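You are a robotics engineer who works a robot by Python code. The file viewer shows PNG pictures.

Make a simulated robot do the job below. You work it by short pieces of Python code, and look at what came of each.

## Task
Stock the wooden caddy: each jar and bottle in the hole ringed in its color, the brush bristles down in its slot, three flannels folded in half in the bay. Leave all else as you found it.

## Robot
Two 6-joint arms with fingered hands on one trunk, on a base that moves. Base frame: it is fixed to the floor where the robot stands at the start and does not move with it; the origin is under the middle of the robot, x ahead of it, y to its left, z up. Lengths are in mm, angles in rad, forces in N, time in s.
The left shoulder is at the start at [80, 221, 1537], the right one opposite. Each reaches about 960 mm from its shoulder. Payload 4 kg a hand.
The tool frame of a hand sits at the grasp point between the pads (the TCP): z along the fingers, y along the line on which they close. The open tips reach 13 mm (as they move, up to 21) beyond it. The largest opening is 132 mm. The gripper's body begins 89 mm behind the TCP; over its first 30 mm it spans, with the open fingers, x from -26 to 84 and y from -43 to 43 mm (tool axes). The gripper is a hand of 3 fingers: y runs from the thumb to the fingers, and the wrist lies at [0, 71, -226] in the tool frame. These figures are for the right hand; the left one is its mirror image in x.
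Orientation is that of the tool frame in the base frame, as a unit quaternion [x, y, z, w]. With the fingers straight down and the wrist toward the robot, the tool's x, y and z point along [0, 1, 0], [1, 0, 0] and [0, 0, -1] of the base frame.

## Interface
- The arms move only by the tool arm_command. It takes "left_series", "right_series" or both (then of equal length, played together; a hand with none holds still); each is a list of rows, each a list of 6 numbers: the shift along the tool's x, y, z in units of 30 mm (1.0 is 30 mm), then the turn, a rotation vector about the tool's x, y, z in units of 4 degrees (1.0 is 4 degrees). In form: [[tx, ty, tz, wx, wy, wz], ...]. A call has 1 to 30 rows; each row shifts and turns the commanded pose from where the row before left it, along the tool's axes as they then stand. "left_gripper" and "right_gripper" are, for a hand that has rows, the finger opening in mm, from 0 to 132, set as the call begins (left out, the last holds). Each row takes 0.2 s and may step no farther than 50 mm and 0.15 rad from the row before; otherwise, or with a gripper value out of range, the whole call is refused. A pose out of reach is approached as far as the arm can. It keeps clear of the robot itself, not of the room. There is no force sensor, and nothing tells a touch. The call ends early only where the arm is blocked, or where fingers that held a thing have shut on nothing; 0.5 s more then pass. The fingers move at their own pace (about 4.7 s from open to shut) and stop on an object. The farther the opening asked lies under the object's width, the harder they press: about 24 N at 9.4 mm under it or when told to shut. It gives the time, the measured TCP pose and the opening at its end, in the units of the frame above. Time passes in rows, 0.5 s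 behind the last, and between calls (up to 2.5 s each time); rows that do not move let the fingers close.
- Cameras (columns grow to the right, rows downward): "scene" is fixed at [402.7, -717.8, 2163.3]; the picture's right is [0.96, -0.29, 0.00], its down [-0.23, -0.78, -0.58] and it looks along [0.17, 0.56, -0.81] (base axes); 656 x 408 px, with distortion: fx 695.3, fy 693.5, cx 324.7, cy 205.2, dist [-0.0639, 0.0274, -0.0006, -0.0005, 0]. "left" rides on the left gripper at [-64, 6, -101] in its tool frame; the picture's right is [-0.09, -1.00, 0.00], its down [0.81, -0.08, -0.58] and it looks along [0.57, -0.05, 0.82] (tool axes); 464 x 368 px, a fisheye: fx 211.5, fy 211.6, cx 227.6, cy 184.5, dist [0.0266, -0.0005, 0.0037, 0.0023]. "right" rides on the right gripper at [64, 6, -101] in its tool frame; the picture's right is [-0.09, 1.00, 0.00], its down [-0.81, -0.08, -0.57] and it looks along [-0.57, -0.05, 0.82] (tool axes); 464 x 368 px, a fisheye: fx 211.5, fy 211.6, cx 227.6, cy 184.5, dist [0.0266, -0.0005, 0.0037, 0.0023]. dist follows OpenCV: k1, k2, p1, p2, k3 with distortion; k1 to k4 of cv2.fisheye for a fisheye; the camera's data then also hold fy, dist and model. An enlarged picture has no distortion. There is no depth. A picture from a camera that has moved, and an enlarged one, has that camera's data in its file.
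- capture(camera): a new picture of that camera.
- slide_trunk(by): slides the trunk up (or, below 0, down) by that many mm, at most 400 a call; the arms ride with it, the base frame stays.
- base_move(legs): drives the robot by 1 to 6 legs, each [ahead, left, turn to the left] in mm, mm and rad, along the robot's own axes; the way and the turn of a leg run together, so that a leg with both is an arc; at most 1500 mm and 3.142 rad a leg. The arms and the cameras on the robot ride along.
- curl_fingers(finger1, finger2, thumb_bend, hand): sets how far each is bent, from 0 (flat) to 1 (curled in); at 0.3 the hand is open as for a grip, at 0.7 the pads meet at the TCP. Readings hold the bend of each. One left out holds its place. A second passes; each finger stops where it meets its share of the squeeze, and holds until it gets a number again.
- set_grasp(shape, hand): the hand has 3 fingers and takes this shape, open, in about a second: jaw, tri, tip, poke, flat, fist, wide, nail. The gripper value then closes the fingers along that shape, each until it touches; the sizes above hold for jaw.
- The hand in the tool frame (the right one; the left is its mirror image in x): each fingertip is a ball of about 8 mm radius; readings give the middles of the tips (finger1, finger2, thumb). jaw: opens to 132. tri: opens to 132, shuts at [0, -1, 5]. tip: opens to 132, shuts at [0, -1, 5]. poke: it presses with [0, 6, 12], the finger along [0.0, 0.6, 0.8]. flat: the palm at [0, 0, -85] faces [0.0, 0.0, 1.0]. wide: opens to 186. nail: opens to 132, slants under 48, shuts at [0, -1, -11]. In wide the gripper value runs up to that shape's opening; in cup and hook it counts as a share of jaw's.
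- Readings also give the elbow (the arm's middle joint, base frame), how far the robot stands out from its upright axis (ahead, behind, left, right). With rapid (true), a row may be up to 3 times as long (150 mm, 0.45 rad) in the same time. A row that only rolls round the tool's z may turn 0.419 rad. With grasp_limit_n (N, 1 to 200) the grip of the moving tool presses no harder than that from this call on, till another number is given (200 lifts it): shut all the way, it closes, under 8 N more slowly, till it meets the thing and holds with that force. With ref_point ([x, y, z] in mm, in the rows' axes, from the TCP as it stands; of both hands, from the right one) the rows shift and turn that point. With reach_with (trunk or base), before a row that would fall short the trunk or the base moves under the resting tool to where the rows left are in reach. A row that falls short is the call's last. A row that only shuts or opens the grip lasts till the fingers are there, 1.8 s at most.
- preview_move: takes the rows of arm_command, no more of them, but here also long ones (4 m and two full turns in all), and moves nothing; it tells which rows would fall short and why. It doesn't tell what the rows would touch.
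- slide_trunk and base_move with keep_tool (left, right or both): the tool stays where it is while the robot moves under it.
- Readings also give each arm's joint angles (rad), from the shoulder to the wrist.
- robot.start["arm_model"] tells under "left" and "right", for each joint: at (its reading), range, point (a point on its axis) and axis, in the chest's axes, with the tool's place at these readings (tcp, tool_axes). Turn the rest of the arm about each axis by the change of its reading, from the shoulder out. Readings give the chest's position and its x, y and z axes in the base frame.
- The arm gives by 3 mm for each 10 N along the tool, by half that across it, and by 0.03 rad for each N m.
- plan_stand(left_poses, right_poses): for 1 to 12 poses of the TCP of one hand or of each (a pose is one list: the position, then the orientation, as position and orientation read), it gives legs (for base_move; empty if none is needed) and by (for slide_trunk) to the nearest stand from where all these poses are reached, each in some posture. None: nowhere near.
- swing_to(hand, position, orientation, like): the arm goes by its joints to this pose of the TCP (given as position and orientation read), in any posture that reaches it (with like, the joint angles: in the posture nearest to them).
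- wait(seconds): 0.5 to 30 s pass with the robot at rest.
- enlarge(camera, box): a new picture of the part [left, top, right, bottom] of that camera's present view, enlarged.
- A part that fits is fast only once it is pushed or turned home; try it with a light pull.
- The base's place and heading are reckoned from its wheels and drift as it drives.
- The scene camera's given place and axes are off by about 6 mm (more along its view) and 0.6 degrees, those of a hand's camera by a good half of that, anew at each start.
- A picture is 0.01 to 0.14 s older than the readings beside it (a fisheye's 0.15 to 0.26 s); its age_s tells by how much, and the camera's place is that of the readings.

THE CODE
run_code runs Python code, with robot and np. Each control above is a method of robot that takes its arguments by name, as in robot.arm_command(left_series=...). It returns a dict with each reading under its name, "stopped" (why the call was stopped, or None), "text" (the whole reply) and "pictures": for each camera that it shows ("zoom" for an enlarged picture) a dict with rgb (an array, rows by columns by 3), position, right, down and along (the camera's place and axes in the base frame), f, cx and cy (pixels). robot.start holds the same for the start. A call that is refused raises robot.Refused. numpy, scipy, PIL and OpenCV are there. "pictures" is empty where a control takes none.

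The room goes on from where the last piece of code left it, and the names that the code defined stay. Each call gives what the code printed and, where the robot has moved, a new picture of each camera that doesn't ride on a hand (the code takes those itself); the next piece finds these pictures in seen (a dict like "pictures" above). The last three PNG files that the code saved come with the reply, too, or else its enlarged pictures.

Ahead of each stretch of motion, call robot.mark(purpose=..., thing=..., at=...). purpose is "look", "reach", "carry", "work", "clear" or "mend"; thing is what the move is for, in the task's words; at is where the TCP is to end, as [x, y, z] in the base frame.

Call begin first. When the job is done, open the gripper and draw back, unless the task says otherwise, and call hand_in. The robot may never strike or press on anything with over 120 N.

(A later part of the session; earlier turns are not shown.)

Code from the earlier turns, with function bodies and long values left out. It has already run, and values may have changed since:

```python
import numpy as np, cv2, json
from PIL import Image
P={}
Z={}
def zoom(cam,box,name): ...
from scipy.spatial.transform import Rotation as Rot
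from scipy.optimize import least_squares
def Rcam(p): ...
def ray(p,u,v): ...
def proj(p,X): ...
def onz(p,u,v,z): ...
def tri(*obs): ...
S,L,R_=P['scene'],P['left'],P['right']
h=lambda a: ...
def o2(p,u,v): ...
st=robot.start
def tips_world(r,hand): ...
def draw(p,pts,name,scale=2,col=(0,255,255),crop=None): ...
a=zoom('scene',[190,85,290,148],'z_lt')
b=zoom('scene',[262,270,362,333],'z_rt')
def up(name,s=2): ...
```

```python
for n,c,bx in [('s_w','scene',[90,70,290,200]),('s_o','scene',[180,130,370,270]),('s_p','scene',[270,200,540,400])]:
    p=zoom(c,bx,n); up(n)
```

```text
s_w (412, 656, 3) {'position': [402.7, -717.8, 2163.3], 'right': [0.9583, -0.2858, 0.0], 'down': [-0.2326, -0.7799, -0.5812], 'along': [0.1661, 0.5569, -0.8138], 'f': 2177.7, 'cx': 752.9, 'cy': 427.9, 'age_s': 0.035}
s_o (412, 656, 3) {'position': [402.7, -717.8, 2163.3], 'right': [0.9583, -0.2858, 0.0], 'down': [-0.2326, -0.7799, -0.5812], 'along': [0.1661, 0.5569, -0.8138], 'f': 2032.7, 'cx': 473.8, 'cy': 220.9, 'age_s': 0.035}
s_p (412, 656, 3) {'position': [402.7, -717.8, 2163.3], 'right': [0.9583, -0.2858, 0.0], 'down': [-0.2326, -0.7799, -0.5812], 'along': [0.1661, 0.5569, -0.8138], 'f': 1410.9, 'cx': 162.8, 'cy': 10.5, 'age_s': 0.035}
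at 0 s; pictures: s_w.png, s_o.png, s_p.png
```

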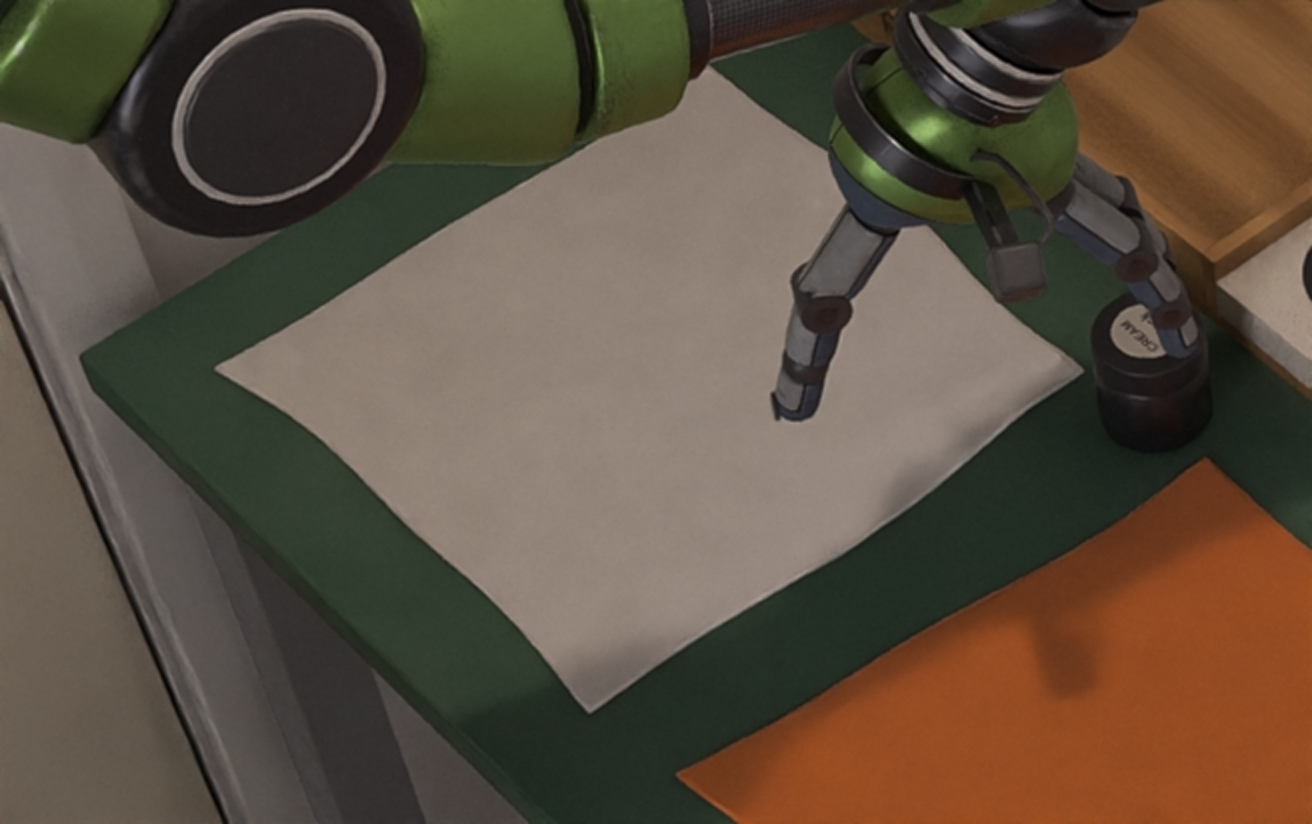

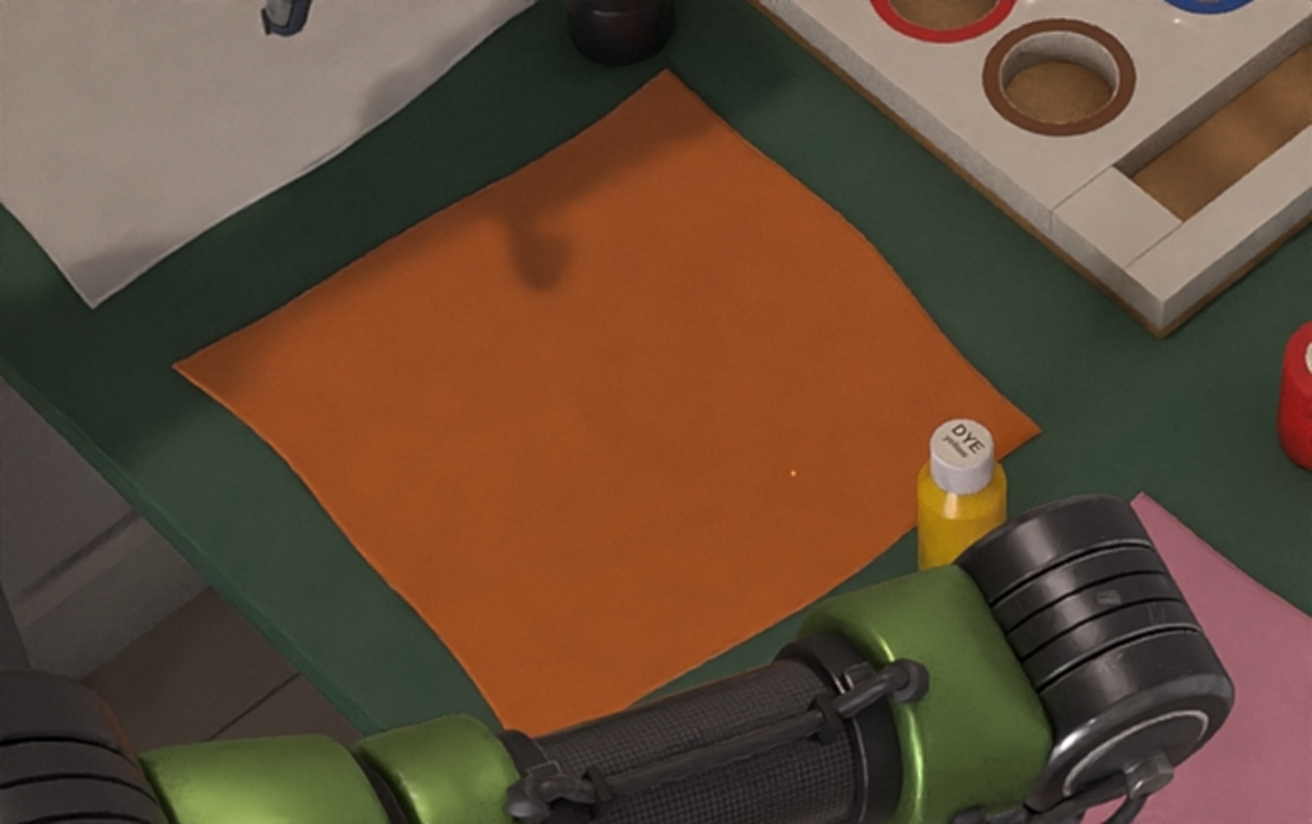

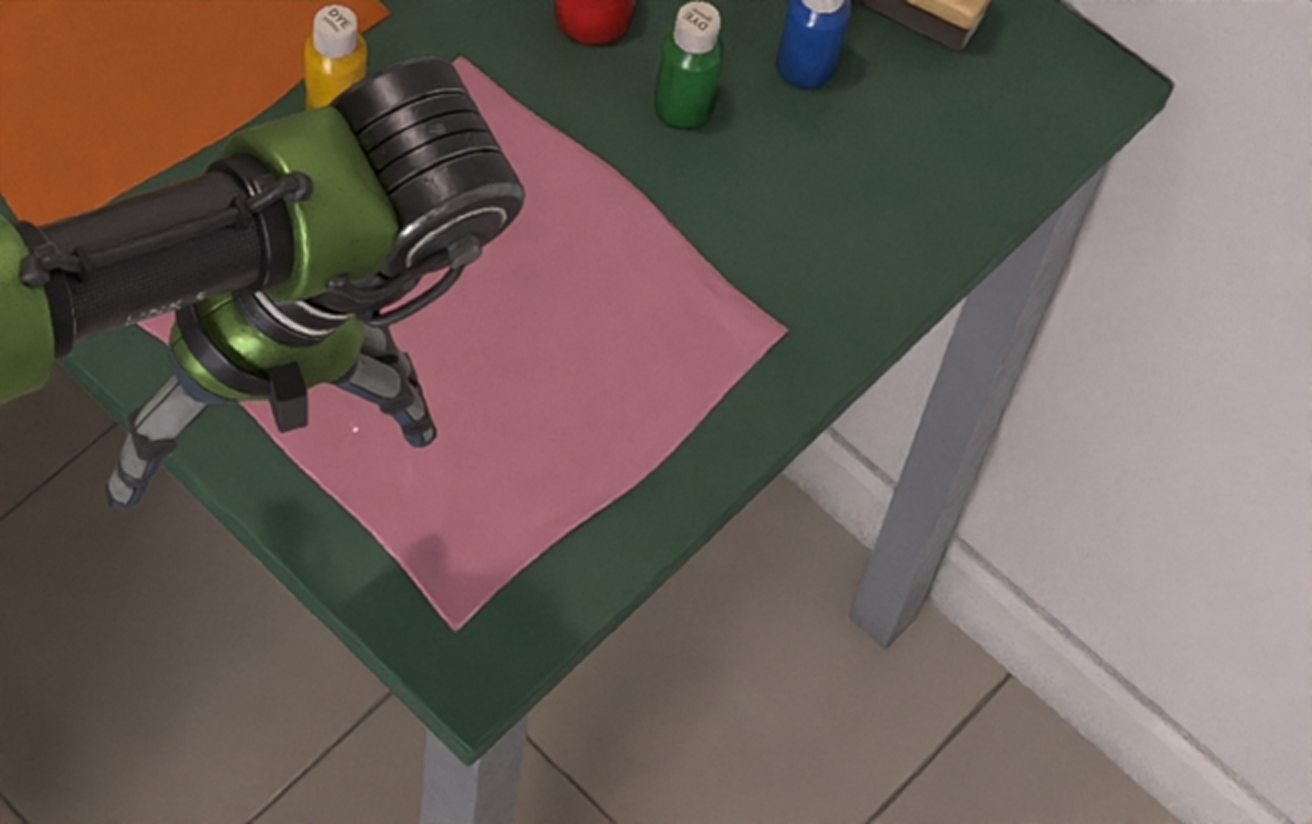

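```python
POSE0={'left':(np.array(st['left_position']),Rot.from_quat(st['left_orientation']).as_matrix()),
       'right':(np.array(st['right_position']),Rot.from_quat(st['right_orientation']).as_matrix())}
for n,p in Z.items():
    p['cam']='left' if n[0]=='l' else 'right' if n[0]=='r' else 'scene'
for c in P: P[c]['cam']=c
CAL={c:np.zeros(6) for c in ['scene','left','right']}
def corr(p,cal=None):
    # correction in camera's own axes
    c=(cal or CAL)[p['cam']]
    Rc=Rcam(p); q=dict(p)
    q['position']=np.array(p['position'])+Rc.T@c[:3]
    Rn=Rot.from_rotvec(c[3:]).as_matrix()@Rc
    q['right'],q['down'],q['along']=Rn
    return q
def ring_edge(p,seed_pts,col,thr=45):
    pass
def ob(n,u,v): return (Z[n],h(u),h(v))
OBS={
 'o_fl':[ob('z_lt',1135,739),ob('l3',597,268)],
 'w_fr':[ob('z_lt',885,565),ob('l3',820,576)],
 'o_nl':[ob('s_w',677,775),ob('l4',469,236)],
 'w_nr':[ob('s_w',589,714),ob('l4',488,433)],
 'p_nr':[ob('s_p',456,630),ob('r3',169,452)],
 'p_fr':[ob('s_p',789,329),ob('r5',647,731)],
 'seam1':[ob('s_o',1054,209),ob('l5',255,353)],
 'seam2':[ob('s_o',1126,268),ob('l5',60,113)],
 'slot1':[ob('s_o',1113,165),ob('l5',189,412)],
 'baycor':[ob('z_lt',1130,320),ob('l3',469,736)],
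 'blacktop':[ob('z_lt',1017,481),ob('l3',609,570)],
}
GROUP={'o_fl':'t','w_fr':'t','o_nl':'t','w_nr':'t','p_nr':'t','p_fr':'t','seam1':'c','seam2':'c','slot1':'c'}
tl=tips_world(st,'left');tr=tips_world(st,'right')
KNOWN=[(tl[2],ob('z_lt',292,625)),(tl[0],ob('z_lt',1085,492)),(tr[2],ob('z_rt',180,665)),(tr[1],ob('z_rt',1120,470))]
def BA(verbose=True):
    names=list(OBS); groups=sorted(set(GROUP.values()))
    X0=[]
    for n in names:
        X,_=tri(*[(corr(p),u,v) for p,u,v in OBS[n]]); X0.append(X)
    g0=[np.median([X0[names.index(n)][2] for n in names if GROUP.get(n)==g]) for g in groups]
    x0=np.concatenate([CAL['scene'],CAL['left'],CAL['right'],g0,np.ravel(X0)])
    def un(x):
        cal={'scene':x[:6],'left':x[6:12],'right':x[12:18]}
        return cal,x[18:18+len(groups)],x[18+len(groups):].reshape(-1,3)
    def res(x):
        cal,g,X=un(x); r=[]
        r+=list(cal['scene']/np.array([4,4,9,.007,.007,.007]))
        for c in ['left','right']: r+=list(cal[c]/np.array([2.2,2.2,3.5,.004,.004,.004]))
        for n,Xn in zip(names,X):
            for p,u,v in OBS[n]:
                o,d=ray(corr(p,cal),u,v); e=(Xn-o)-d*((Xn-o)@d); r+=list(e/0.7)
            if n in GROUP: r.append((Xn[2]-g[groups.index(GROUP[n])])/(0.7 if GROUP[n]=='t' else .2))
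        for Xn,(p,u,v) in KNOWN:
            o,d=ray(corr(p,cal),u,v); e=(Xn-o)-d*((Xn-o)@d); r+=list(e/1.5)
        return np.array(r)
    s=least_squares(res,x0,x_scale='jac')
    cal,g,X=un(s.x)
    cov=np.linalg.inv(s.jac.T@s.jac); sd=np.sqrt(np.diag(cov))
    if verbose:
        print('cost',s.cost,len(s.fun)-len(s.x))
        for i,c in enumerate(cal): print(c,cal[c][:3],np.round(np.degrees(cal[c][3:]),2).tolist(),'sd',sd[6*i:6*i+3])
        print(groups,g,sd[18:18+len(groups)])
        for n,Xn in zip(names,X): print(n,Xn,tri(*[(corr(p,cal),u,v) for p,u,v in OBS[n]])[1])
    return cal,dict(zip(groups,g)),dict(zip(names,X))
CAL,G,PT=BA()
```

```text
cost 6.781893856079926 52
scene [1.2 1.6 2.4] [0.5, 0.01, -0.46] sd [3.5 3.5 4.5]
left [-0.8  2.7 -3.2] [-0.03, -0.0, 0.07] sd [1.3 1.2 2.4]
right [ 2.2 -1.5 -4. ] [-0.09, -0.17, 0.06] sd [1.4 1.8 2. ]
['c', 't'] [786.1 760.7] [2.5 2.3]
o_fl [623.4 456.  760.7] [0.1, 0.1]
w_fr [586.  516.8 760.7] [0.1, 0.1]
o_nl [380.  357.5 760.7] [0.1, 0.1]
w_nr [352.  397.8 760.7] [0.3, 0.3]
p_nr [ 634.8 -171.9  760.7] [0.2, 0.2]
p_fr [870.9 -56.7 760.8] [0.1, 0.1]
seam1 [757.9 308.6 786.1] [0.3, 0.3]
seam2 [777.5 269.5 786.1] [0.1, 0.1]
slot1 [789.9 324.4 786.1] [0.1, 0.1]
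baycor [645.3 535.1 796.1] [0.1, 0.1]
blacktop [609.8 485.  811.9] [0.1, 0.1]
at 0 s; pictures: none, as the robot has not moved
```

```python
Sc=corr(S)
def w(n,u,v,z,s=2):
    p=corr(Z[n]) if isinstance(n,str) else corr(n)
    return onz(p,(u+.5)/s-.5,(v+.5)/s-.5,z)
zt=759
c1=w('s_p',470,757,zt);c2=w('s_p',1172,84,zt);c3=w('s_w',80,355,zt)
print(c1,c2,c3,np.linalg.norm(c2-c1),np.linalg.norm(c3-c1),np.degrees(np.arctan2(*(c2-c1)[1::-1])),np.degrees(np.arctan2(*(c3-c1)[1::-1])))
TH=np.arctan2(*(c3-c1)[1::-1])-np.pi/2
T0=c1.copy();T0[2]=0
RT=Rot.from_euler('z',TH).as_matrix()
def t2w(a): return np.array(a,float)@RT.T+T0
def w2t(a): return (np.array(a,float)-T0)@RT
def ortho(p,z,ar,br,res=1.0,name=None,grid=50,ret=False):
    # image: up = +a (away from robot), left = +b
    a=np.arange(ar[1],ar[0],-res);b=np.arange(br[1],br[0],-res)
    B,A=np.meshgrid(b,a)
    X=t2w(np.stack([A.ravel(),B.ravel(),np.full(A.size,z)],1))
    q=proj(corr(p),X).astype(np.float32)
    im=cv2.remap(p['rgb'],q[:,0].reshape(A.shape),q[:,1].reshape(A.shape),cv2.INTER_CUBIC)
    raw=im.copy()
    if grid:
        ov=im.copy()
        for v in range(int(np.ceil(ar[0]/grid))*grid,int(ar[1])+1,grid):
            y=int(round((ar[1]-v)/res));cv2.line(ov,(0,y),(im.shape[1],y),(255,255,255),1);cv2.putText(im,str(v),(2,y-2),0,.4,(255,255,0),1);cv2.putText(ov,str(v),(2,y-2),0,.4,(255,255,0),1)
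        for v in range(int(np.ceil(br[0]/grid))*grid,int(br[1])+1,grid):
            x=int(round((br[1]-v)/res));cv2.line(ov,(x,0),(x,im.shape[0]),(255,255,255),1);cv2.putText(im,str(v),(x+2,12),0,.4,(255,255,0),1);cv2.putText(ov,str(v),(x+2,12),0,.4,(255,255,0),1)
        im=cv2.addWeighted(im,.75,ov,.25,0)
    if name: Image.fromarray(im).save(name)
    return raw if ret else None
ortho(S,zt,(-100,700),(-100,1200),1.0,'ortho.png')
print('robot in table frame',w2t([0,0,0]),np.degrees(TH))
```

```text
[ 620.3 -238.8  759. ] [1152.8   31.   759. ] [177.1 654.6 759. ] 597.0085659702598 997.2679941748285 26.867992555596818 116.38298256366168
robot in table frame [-449.5  489.6    0. ] 26.382982563661688
at 0 s; pictures: ortho.png
```

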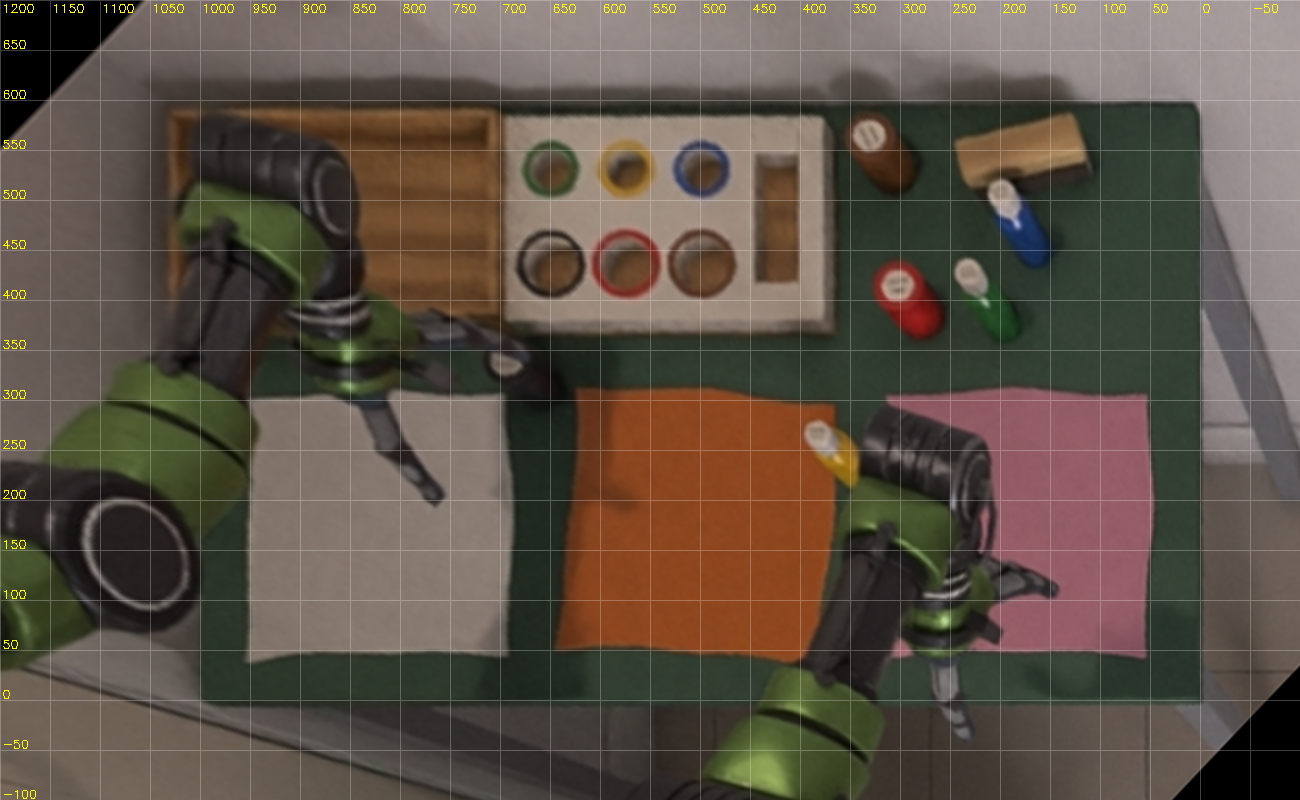

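```python
ortho(S,0,(-900,900),(-500,2000),2.0,'ortho_floor.png',grid=100)
ortho(Z['z_caddy'],786.1,(330,620),(330,740),0.35,'ortho_caddy.png',grid=20)
ortho(Z['z_bay'],796.1,(330,620),(640,1040),0.35,'ortho_bay.png',grid=20)
```

```text
at 0 s; pictures: ortho_floor.png, ortho_caddy.png, ortho_bay.png
```

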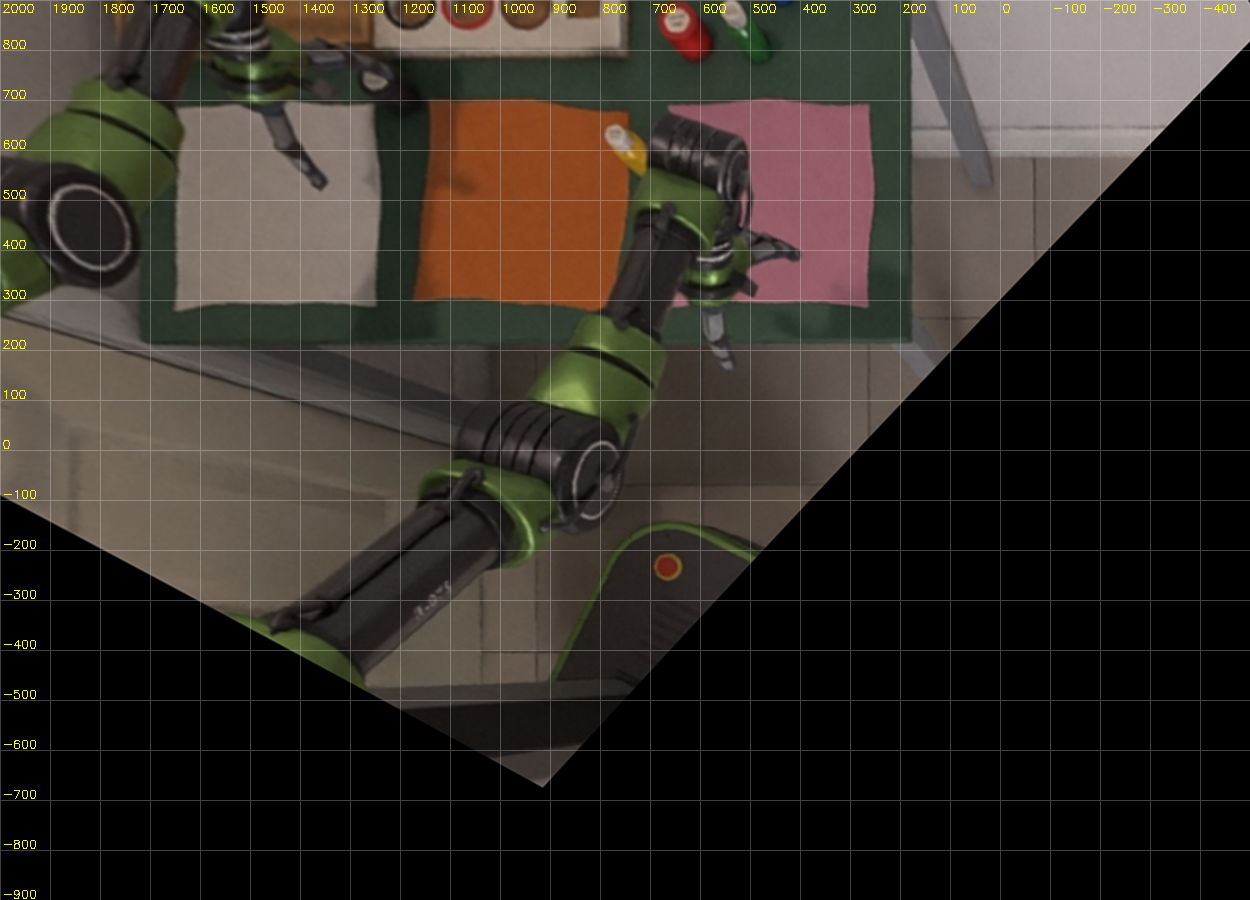

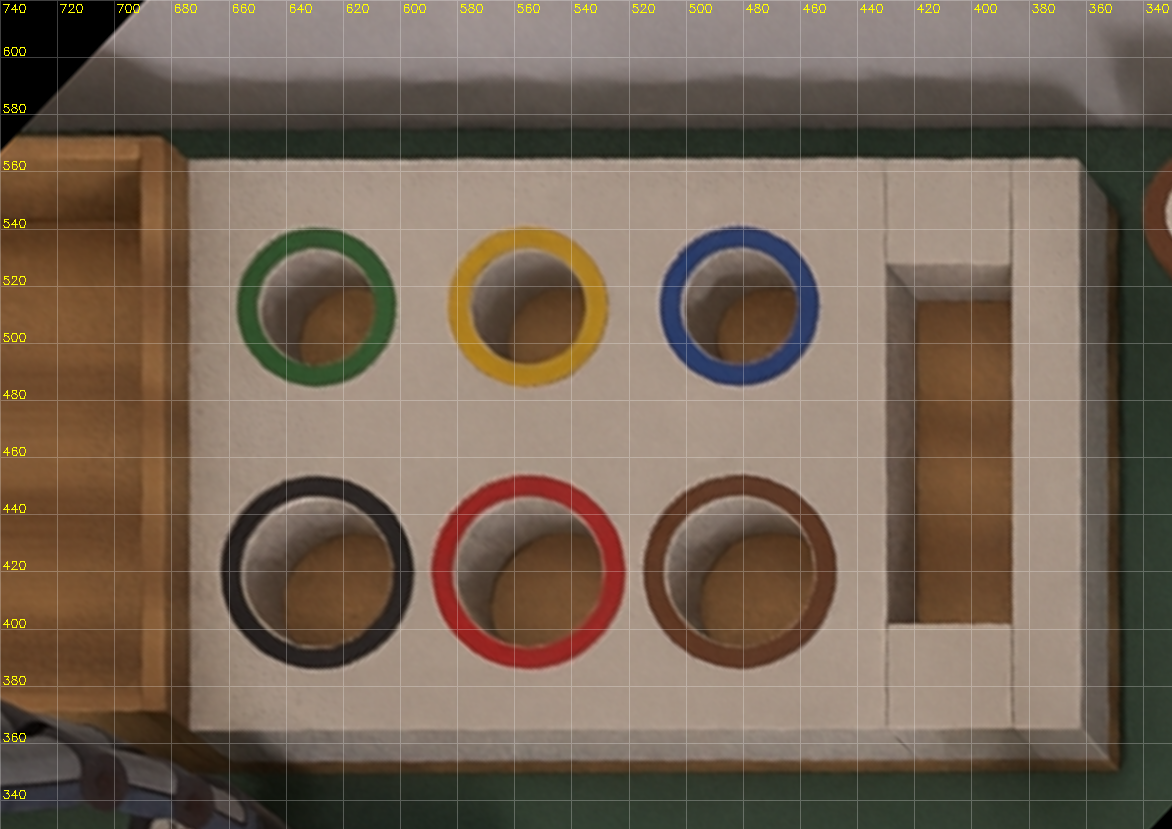

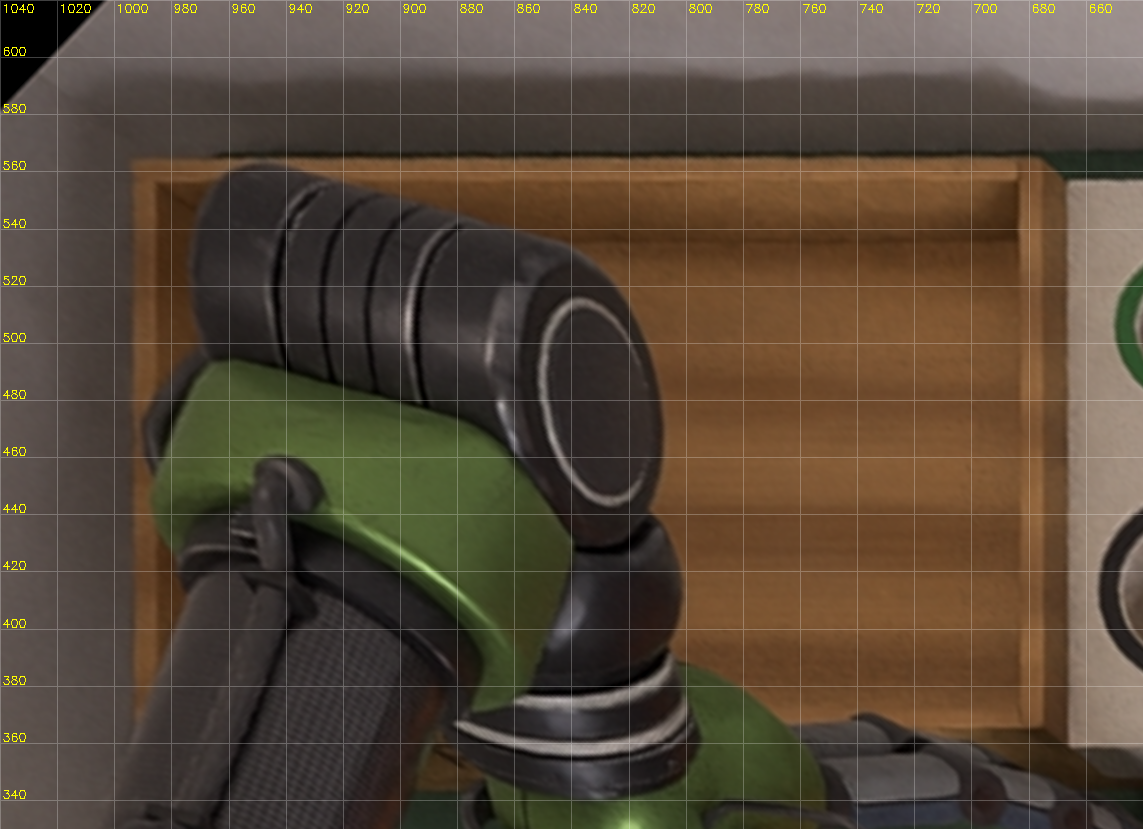

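```python
def zm(cam,box,name,s=2):
    r=robot.enlarge(camera=cam,box=box); p=r['pictures']['zoom']; p['cam']=cam; Z[name]=p
    if s: up(name,s)
    return p
zm('scene',[372,175,472,238],'s_a')
zm('scene',[400,140,500,220],'s_b')
zm('scene',[0,40,100,110],'s_door')
```

```text
at 0 s; pictures: s_a.png, s_b.png, s_door.png
```

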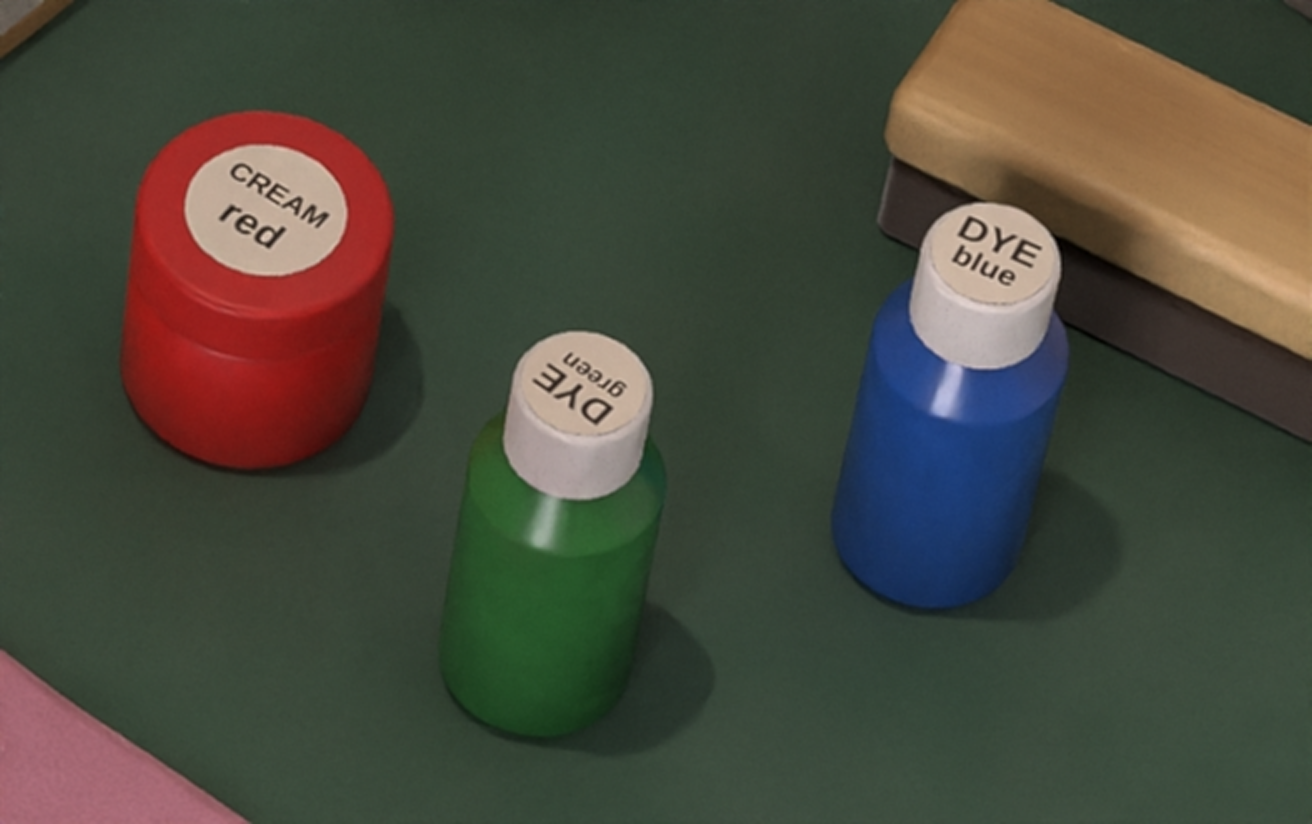

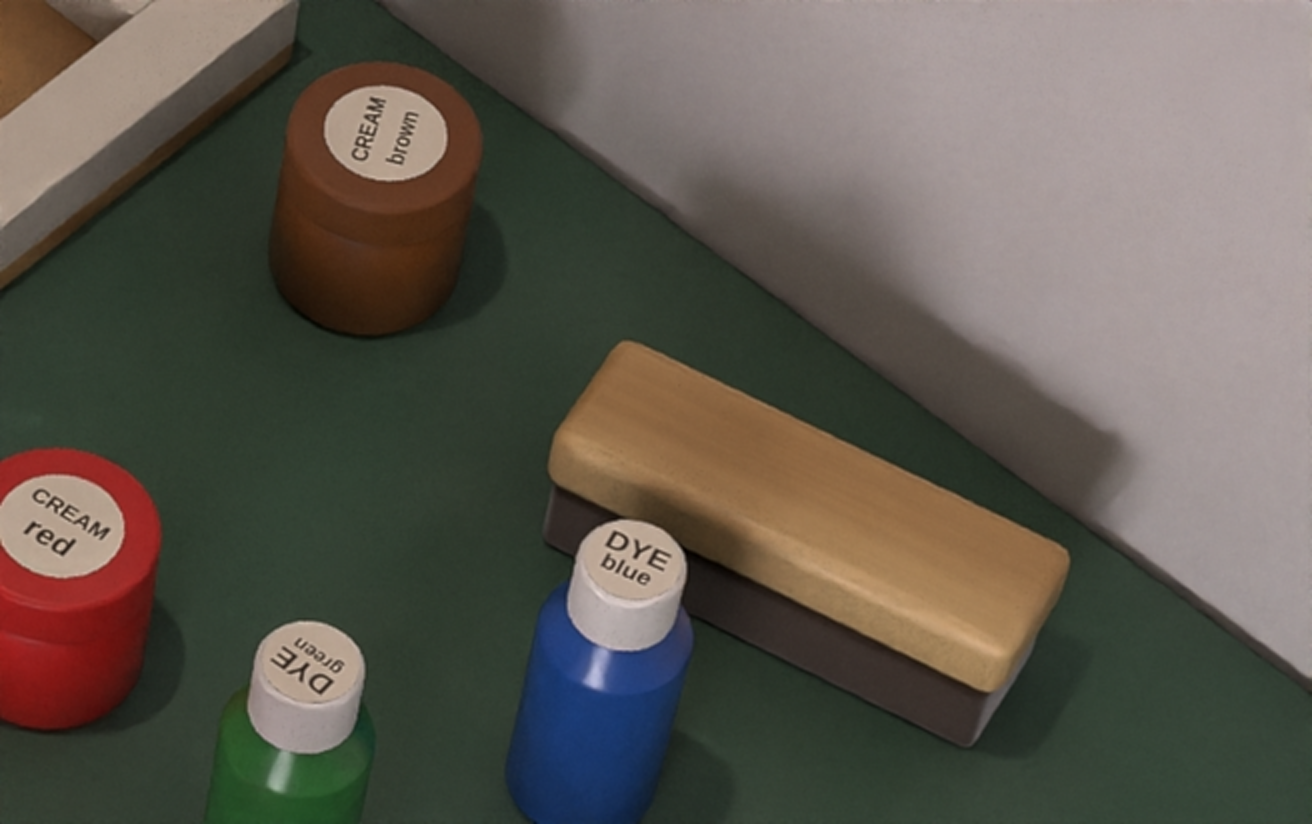

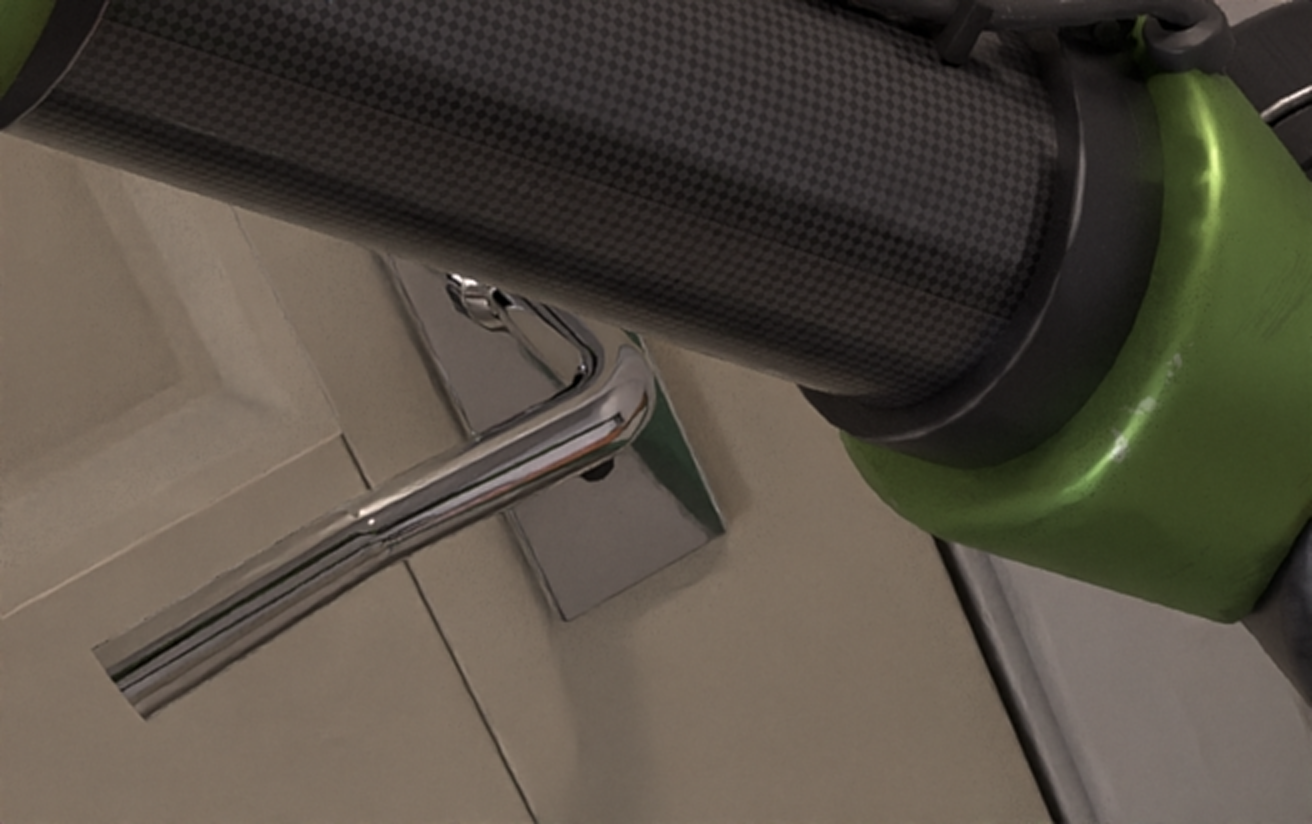

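```python
def p2(p,X,s=2): return (proj(corr(p),X)+.5)*s-.5
def circ(c,r,n=90):
    t=np.linspace(0,2*np.pi,n); return np.array(c)+np.stack([r*np.cos(t),r*np.sin(t),0*t],1)
def fitcyl(n,top,bot_y,rb,zt=759.5):
    p=Z[n]
    def f(H):
        c=w(n,*top,zt+H[0]); cb=c.copy(); cb[2]=zt
        return [p2(p,circ(cb,rb,360))[:,1].max()-bot_y]
    H=least_squares(f,[60]).x[0]; c=w(n,*top,zt+H)
    return H,w2t(c)
def width(n,u1,u2,v,z):
    return np.linalg.norm(w(n,u1,v,z)-w(n,u2,v,z))
print('jar lid',width('s_a',135,394,212,810),'body',width('s_a',121,376,360,765),'cap',width('s_a',512,652,385,845),'bottle',width('s_a',440,637,655,765),width('s_a',469,666,475,820))
print('red',fitcyl('s_a',(266,209),468,22))
print('brown',fitcyl('s_b',(386,133),337,22))
print('black',fitcyl('z_lt',(1017,481),729,22))
print('green',fitcyl('s_a',(583,383),738,16.5))
print('blue',fitcyl('s_a',(990,253),608,16.5))
for z in (843,845,847): print('yellow',w2t(w('z_yel',314,132,z,1)))
print('brush bottom',w2t(w('s_b',543,538,759.5)),w2t(w('s_b',968,748,759.5)))
for z in (795,800,805): print('brush top',z,[w2t(w('s_b',u,v,z)) for u,v in [(626,338),(1072,552),(998,664),(551,443)]])
for z in (1000,1050): print('handle',w2t(w('s_door',120,685,z)),w2t(w('s_door',625,400,z)),w2t(w('s_door',480,300,z)))
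```

```text
jar lid 47.92721359918556 body 48.19932279874033 cap 24.886102149034855 bottle 36.387933527241806 35.437096662063944
red (np.float64(52.431170658591064), array([383.7, 277.3, 811.9]))
brown (np.float64(52.94579848095583), array([527.3, 304. , 812.4]))
black (np.float64(50.41928284936704), array([313.4, 654.5, 809.9]))
green (np.float64(90.30428741169935), array([374.4, 195.2, 849.8]))
blue (np.float64(89.80648834445093), array([448.6, 164.4, 849.3]))
yellow [226.1 337.4 843. ]
yellow [225.1 336.4 845. ]
yellow [224.1 335.4 847. ]
brush bottom [496.7 217.3 759.5] [523.3 106.4 759.5]
brush top 795 [array([533.7, 229.2, 795. ]), array([561.5, 114.3, 795. ]), array([523.4, 105.7, 795. ]), array([496.5, 220.7, 795. ])]
brush top 800 [array([530.2, 227.1, 800. ]), array([558. , 112.6, 800. ]), array([520. , 104.1, 800. ]), array([493.2, 218.7, 800. ])]
brush top 805 [array([526.8, 225.1, 805. ]), array([554.4, 111. , 805. ]), array([516.6, 102.5, 805. ]), array([489.9, 216.6, 805. ])]
handle [-184.5  996.2 1000. ] [ -69.1  997.6 1000. ] [ -75.8 1044.7 1000. ]
handle [-194.1  938.9 1050. ] [ -83.6  940.3 1050. ] [ -90.   985.3 1050. ]
at 0 s; pictures: none, as the robot has not moved
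```

```python
AM=robot.start['arm_model']
IDX=[0,1,3,4,5,6]
def rotm(ax,a):
    x,y,z=ax; K=np.array([[0,-z,y],[z,0,-x],[-y,x,0]]); return np.eye(3)+np.sin(a)*K+(1-np.cos(a))*K@K
MOD={}
for hd in AM:
    m=AM[hd]; ax=np.array(m['axis'],float); 
    for i in IDX: ax[i]/=np.linalg.norm(ax[i])
    MOD[hd]=dict(at=np.array(m['at']),ax=ax,pt=np.array(m['point'],float),tcp=np.array(m['tcp'],float),R=Rot.from_matrix(np.array(m['tool_axes']).T).as_matrix(),rng=np.array(m['range']))
def fk(hd,q):
    m=MOD[hd]; R=np.eye(3); t=np.zeros(3); pts=[];axs=[]
    for i in IDX:
        pts.append(R@m['pt'][i]+t); axs.append(R@m['ax'][i])
        Ri=rotm(m['ax'][i],q[i]-m['at'][i]); t=R@(m['pt'][i]-Ri@m['pt'][i])+t; R=R@Ri
    return R@m['tcp']+t,R@m['R'],np.array(pts),np.array(axs)
def ik(hd,p,Rm,q0,it=60):
    q=np.array(q0,float); m=MOD[hd]
    for k in range(it):
        x,Rx,pts,axs=fk(hd,q)
        e=np.concatenate([p-x,200*Rot.from_matrix(Rm@Rx.T).as_rotvec()])
        if np.linalg.norm(e)<0.05: break
        J=np.concatenate([np.cross(axs,x-pts),200*axs],1).T
        dq=np.linalg.solve(J.T@J+100*np.eye(6),J.T@e); s=np.abs(dq).max()
        if s>.3: dq*=.3/s
        q[IDX]+=dq; q=np.clip(q,m['rng'][:,0],m['rng'][:,1])
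    mar=np.minimum(q-m['rng'][:,0],m['rng'][:,1]-q)[IDX]
    return q,np.linalg.norm(e),mar
def Rtool(yaw=0,tilt=0,tdir=0):
    # table frame. yaw: direction of tool y (0 = +a, 90 = +b); tilt: fingers lean toward direction tdir (deg)
    R0=np.array([[0,1,0],[1,0,0],[0,0,-1.]]).T
    Ry=Rot.from_euler('z',yaw,degrees=True).as_matrix()@R0
    d=np.array([np.cos(np.radians(tdir)),np.sin(np.radians(tdir)),0])
    return Rot.from_rotvec(np.cross([0,0,-1.],d)*np.radians(tilt)).as_matrix()@Ry
def ik_t(hd,stand,pt,Rm,q0=None):
    # stand: a,b,heading(deg),chest z
    Rb=Rot.from_euler('z',stand[2],degrees=True).as_matrix(); c=np.array([stand[0],stand[1],stand[3]])+Rb@[6,3,0]
    q,e,mar=ik(hd,Rb.T@(np.array(pt,float)-c),Rb.T@Rm,MOD[hd]['at'] if q0 is None else q0)
    pts=fk(hd,q)[2]@Rb.T+c
    return q,e,mar,pts
np.set_printoptions(precision=2)
def show(hd,stand,pt,Rm,label='',q0=None):
    q,e,mar,pts=ik_t(hd,stand,pt,Rm,q0)
    print(f'{label:14s}',hd[0],'err %.1f'%e,'q',q[IDX],'mar %.2f'%mar.min(),'elbow',pts[2].round(),'wrist',pts[4].round())
    return q
for stand in [(-220,540,0,1400),(-220,540,0,1300),(-220,540,0,1220)]:
    print(stand)
    show('right',stand,(374,195,820),Rtool(0,20),'green')
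    show('right',stand,(449,164,820),Rtool(0,20),'blue')
    show('right',stand,(527,304,800),Rtool(0,30),'brown')
    show('right',stand,(527,304,800),Rtool(90,0),'brown90')
    show('right',stand,(527,166,790),Rtool(14,30,14),'brush')
    show('right',stand,(465,408,795),Rtool(104,0),'slot')
    show('right',stand,(512,629,825),Rtool(0,20),'greenhole')
    show('right',stand,(512,629,825),Rtool(90,0),'greenhole90')
    show('right',stand,(175,75,772),Rtool(0,0),'pink')
    show('left',stand,(175,295,772),Rtool(0,0),'pink')
    show('right',stand,(175,400,772),Rtool(0,0),'orange')
    show('left',stand,(175,935,772),Rtool(0,0),'white')
    show('right',stand,(520,724,900),Rtool(0,35),'bay')
    show('right',stand,(400,724,790),Rtool(0,35),'bay')
    show('left',stand,(520,944,900),Rtool(0,35),'bay')
```

```text
(-220, 540, 0, 1400)
green          r err 0.0 q [ 0.25  0.38  1.28 -0.09 -1.99 -0.27] mar 0.02 elbow [  30.  279. 1066.] wrist [ 363.  195. 1056.]
blue           r err 0.0 q [ 0.27  0.66  0.8  -0.09 -1.8  -0.27] mar 0.20 elbow [ 114.  252. 1129.] wrist [ 438.  164. 1056.]
brown          r err 0.0 q [ 0.03  0.82  0.42 -0.01 -1.42 -0.03] mar 0.39 elbow [ 163.  313. 1175.] wrist [ 475.  304. 1031.]
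brown90        r err 41.5 q [-0.08  0.89  0.33 -0.69 -1.32 -1.29] mar 0.30 elbow [ 177.  346. 1195.] wrist [ 485.  370. 1045.]
brush          r err 22.2 q [ 0.27  0.97  0.12 -0.09 -1.23 -0.47] mar 0.08 elbow [ 181.  234. 1221.] wrist [ 458.  159. 1030.]
slot           r err 0.0 q [-0.26  0.8   0.45 -0.72 -1.33 -1.35] mar 0.41 elbow [ 146.  397. 1166.] wrist [ 448.  477. 1021.]
greenhole      r err 57.2 q [-0.45  1.03  0.17  0.14 -1.45  0.41] mar 0.14 elbow [ 169.  469. 1241.] wrist [ 444.  601. 1083.]
greenhole90    r err 88.5 q [-0.52  1.04  0.17 -0.56 -1.48 -0.91] mar 0.14 elbow [ 158.  492. 1244.] wrist [ 424.  646. 1089.]
pink           r err 37.9 q [ 0.57  0.21  1.35 -0.42 -2.01 -0.69] mar 0.00 elbow [ -41.  259. 1041.] wrist [246.  75. 999.]
pink           l err 5.4 q [-0.88  0.84  0.3   0.52 -1.61  0.78] mar 0.27 elbow [  54.  528. 1178.] wrist [ 242.  300. 1001.]
orange         r err 92.7 q [-0.2   0.03  1.59  0.17 -2.01  0.27] mar 0.00 elbow [ -90.  331. 1027.] wrist [ 247.  398. 1008.]
white          l err 65.6 q [ 0.42  0.11  1.48 -0.33 -2.01 -0.54] mar 0.00 elbow [ -66.  795. 1032.] wrist [ 247.  934. 1003.]
bay            r err 38.6 q [-0.6   1.18  0.03  0.05 -1.26  0.58] mar 0.00 elbow [ 159.  525. 1292.] wrist [ 413.  698. 1138.]
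bay            r err 6.7 q [-0.71  0.86  0.31  0.06 -1.24  0.69] mar 0.28 elbow [  95.  523. 1185.] wrist [ 324.  719. 1018.]
bay            l err 0.0 q [ 0.3   0.7   0.94 -0.03 -1.73 -0.3 ] mar 0.28 elbow [ 120.  842. 1139.] wrist [ 449.  944. 1125.]
(-220, 540, 0, 1300)
green          r err 88.4 q [ 0.24  0.41  1.55 -0.11 -2.01 -0.3 ] mar 0.00 elbow [ 40. 277. 971.] wrist [ 361.  197. 1065.]
blue           r err 33.8 q [ 0.27  0.64  1.14 -0.11 -2.01 -0.31] mar 0.00 elbow [ 108.  254. 1023.] wrist [ 438.  164. 1057.]
brown          r err 0.0 q [ 0.03  0.7   0.96 -0.01 -1.84 -0.03] mar 0.17 elbow [ 132.  314. 1038.] wrist [ 475.  304. 1031.]
brown90        r err 0.8 q [-0.08  1.08  0.21 -0.71 -1.41 -1.33] mar 0.18 elbow [ 209.  349. 1157.] wrist [ 526.  374. 1026.]
brush          r err 0.0 q [ 0.27  0.81  0.73 -0.09 -1.69 -0.51] mar 0.31 elbow [ 148.  243. 1069.] wrist [ 477.  154. 1021.]
slot           r err 0.0 q [-0.26  0.67  0.98 -0.7  -1.64 -1.61] mar 0.36 elbow [ 115.  388. 1030.] wrist [ 448.  477. 1021.]
greenhole      r err 23.7 q [-0.45  1.02  0.45  0.15 -1.76  0.45] mar 0.25 elbow [ 168.  468. 1138.] wrist [ 472.  615. 1069.]
greenhole90    r err 62.7 q [-0.53  1.08  0.33 -0.56 -1.73 -1.03] mar 0.28 elbow [ 164.  496. 1160.] wrist [ 451.  664. 1072.]
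pink           r err 130.2 q [ 0.55  0.22  1.67 -0.55 -2.01 -0.87] mar 0.00 elbow [-36. 259. 943.] wrist [ 252.   83. 1016.]
pink           l err 0.0 q [-0.88  0.67  0.92  0.58 -2.    1.02] mar 0.00 elbow [  28.  560. 1030.] wrist [246. 295. 998.]
orange         r err 225.2 q [-0.16  0.06  2.    0.27 -2.01  0.37] mar 0.00 elbow [-77. 331. 928.] wrist [ 238.  383. 1056.]
white          l err 172.5 q [ 0.38  0.13  1.83 -0.47 -2.01 -0.7 ] mar 0.00 elbow [-56. 796. 934.] wrist [ 250.  920. 1030.]
bay            r err 13.0 q [-0.6   1.17  0.33  0.05 -1.57  0.6 ] mar 0.30 elbow [ 158.  524. 1188.] wrist [ 437.  716. 1128.]
bay            r err 0.0 q [-0.71  0.71  0.89  0.06 -1.67  0.72] mar 0.34 elbow [  69.  500. 1042.] wrist [ 329.  724. 1015.]
bay            l err 0.0 q [ 0.3   0.73  1.17 -0.03 -1.99 -0.31] mar 0.02 elbow [ 128.  845. 1048.] wrist [ 448.  944. 1125.]
(-220, 540, 0, 1220)
green          r err 174.2 q [ 0.24  0.49  1.75 -0.15 -2.01 -0.35] mar 0.00 elbow [ 66. 272. 908.] wrist [ 350.  204. 1090.]
blue           r err 105.1 q [ 0.26  0.69  1.32 -0.13 -2.01 -0.34] mar 0.00 elbow [121. 251. 956.] wrist [ 435.  167. 1069.]
brown          r err 13.3 q [ 0.03  0.72  1.15 -0.01 -2.01 -0.03] mar 0.00 elbow [138. 313. 964.] wrist [ 475.  304. 1031.]
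brown90        r err 0.0 q [-0.08  0.93  0.74 -0.7  -1.7  -1.58] mar 0.30 elbow [ 184.  347. 1028.] wrist [ 527.  375. 1026.]
brush          r err 0.0 q [ 0.27  0.8   0.98 -0.09 -1.93 -0.54] mar 0.07 elbow [147. 243. 987.] wrist [ 477.  154. 1021.]
slot           r err 0.0 q [-0.26  0.69  1.18 -0.72 -1.81 -1.76] mar 0.20 elbow [121. 390. 956.] wrist [ 448.  477. 1021.]
greenhole      r err 6.3 q [-0.45  1.2   0.32  0.15 -1.82  0.46] mar 0.19 elbow [ 188.  478. 1119.] wrist [ 494.  626. 1062.]
greenhole90    r err 41.1 q [-0.53  1.13  0.45 -0.6  -1.86 -1.12] mar 0.15 elbow [ 169.  500. 1096.] wrist [ 465.  672. 1062.]
pink           r err 201.4 q [ 0.5   0.31  1.85 -0.78 -2.01 -1.12] mar 0.00 elbow [ -5. 248. 875.] wrist [ 262.  102. 1036.]
pink           l err 56.7 q [-0.88  0.68  1.14  0.66 -2.01  1.17] mar 0.00 elbow [ 31. 559. 953.] wrist [ 248.  296. 1001.]
orange         r err 356.0 q [ 0.06  0.24  2.23  0.92 -2.01  0.88] mar 0.00 elbow [-13. 313. 865.] wrist [ 230.  298. 1109.]
white          l err 260.5 q [ 0.3   0.25  2.02 -0.81 -2.01 -1.02] mar 0.00 elbow [-13. 801. 867.] wrist [ 259.  885. 1061.]
bay            r err 0.0 q [-0.6   1.26  0.37  0.05 -1.7   0.61] mar 0.30 elbow [ 165.  529. 1142.] wrist [ 449.  724. 1125.]
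bay            r err 0.0 q [-0.71  0.72  1.11  0.06 -1.9   0.73] mar 0.11 elbow [ 71. 502. 964.] wrist [ 329.  724. 1015.]
bay            l err 52.6 q [ 0.3   0.81  1.28 -0.03 -2.01 -0.32] mar 0.00 elbow [146. 850. 990.] wrist [ 447.  943. 1128.]
at 0 s; pictures: none, as the robot has not moved
```

```python
Rc_=corr(R_)
E,_=tri((Sc,h(314),h(746)),(Rc_,h(208),h(61)));print('estop',E,_)
for n,(u,v) in {'col1':(124,100),'col2':(157,219),'front rim':(268,130),'front rim2':(274,190),'corner':(235,20),'side':(150,268),'bumper':(313,170)}.items():
    print(n,onz(Rc_,h(u),h(v),E[2]-15),onz(Rc_,h(u),h(v),60))
zm('right',[10,0,170,160],'r_base')
zm('scene',[400,280,520,370],'s_wall')
zm('scene',[130,180,230,270],'s_lwall')
```

```text
estop [152.02 133.04 262.64] [2.6, 2.6]
col1 [-61.14 126.35 247.64] [-217.72  167.5    60.  ]
col2 [ -59.66 -131.18  247.64] [-215.87 -154.39   60.  ]
front rim [236.72 -22.52 247.64] [154.57 -18.57  60.  ]
front rim2 [ 223.4  -133.83  247.64] [ 137.92 -157.69   60.  ]
corner [210.98 191.44 247.64] [122.39 248.85  60.  ]
side [-126.01 -231.5   247.64] [-298.8  -279.78   60.  ]
bumper [ 306.1  -111.81  247.64] [ 241.28 -130.18   60.  ]
at 0 s; pictures: r_base.png, s_wall.png, s_lwall.png
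```

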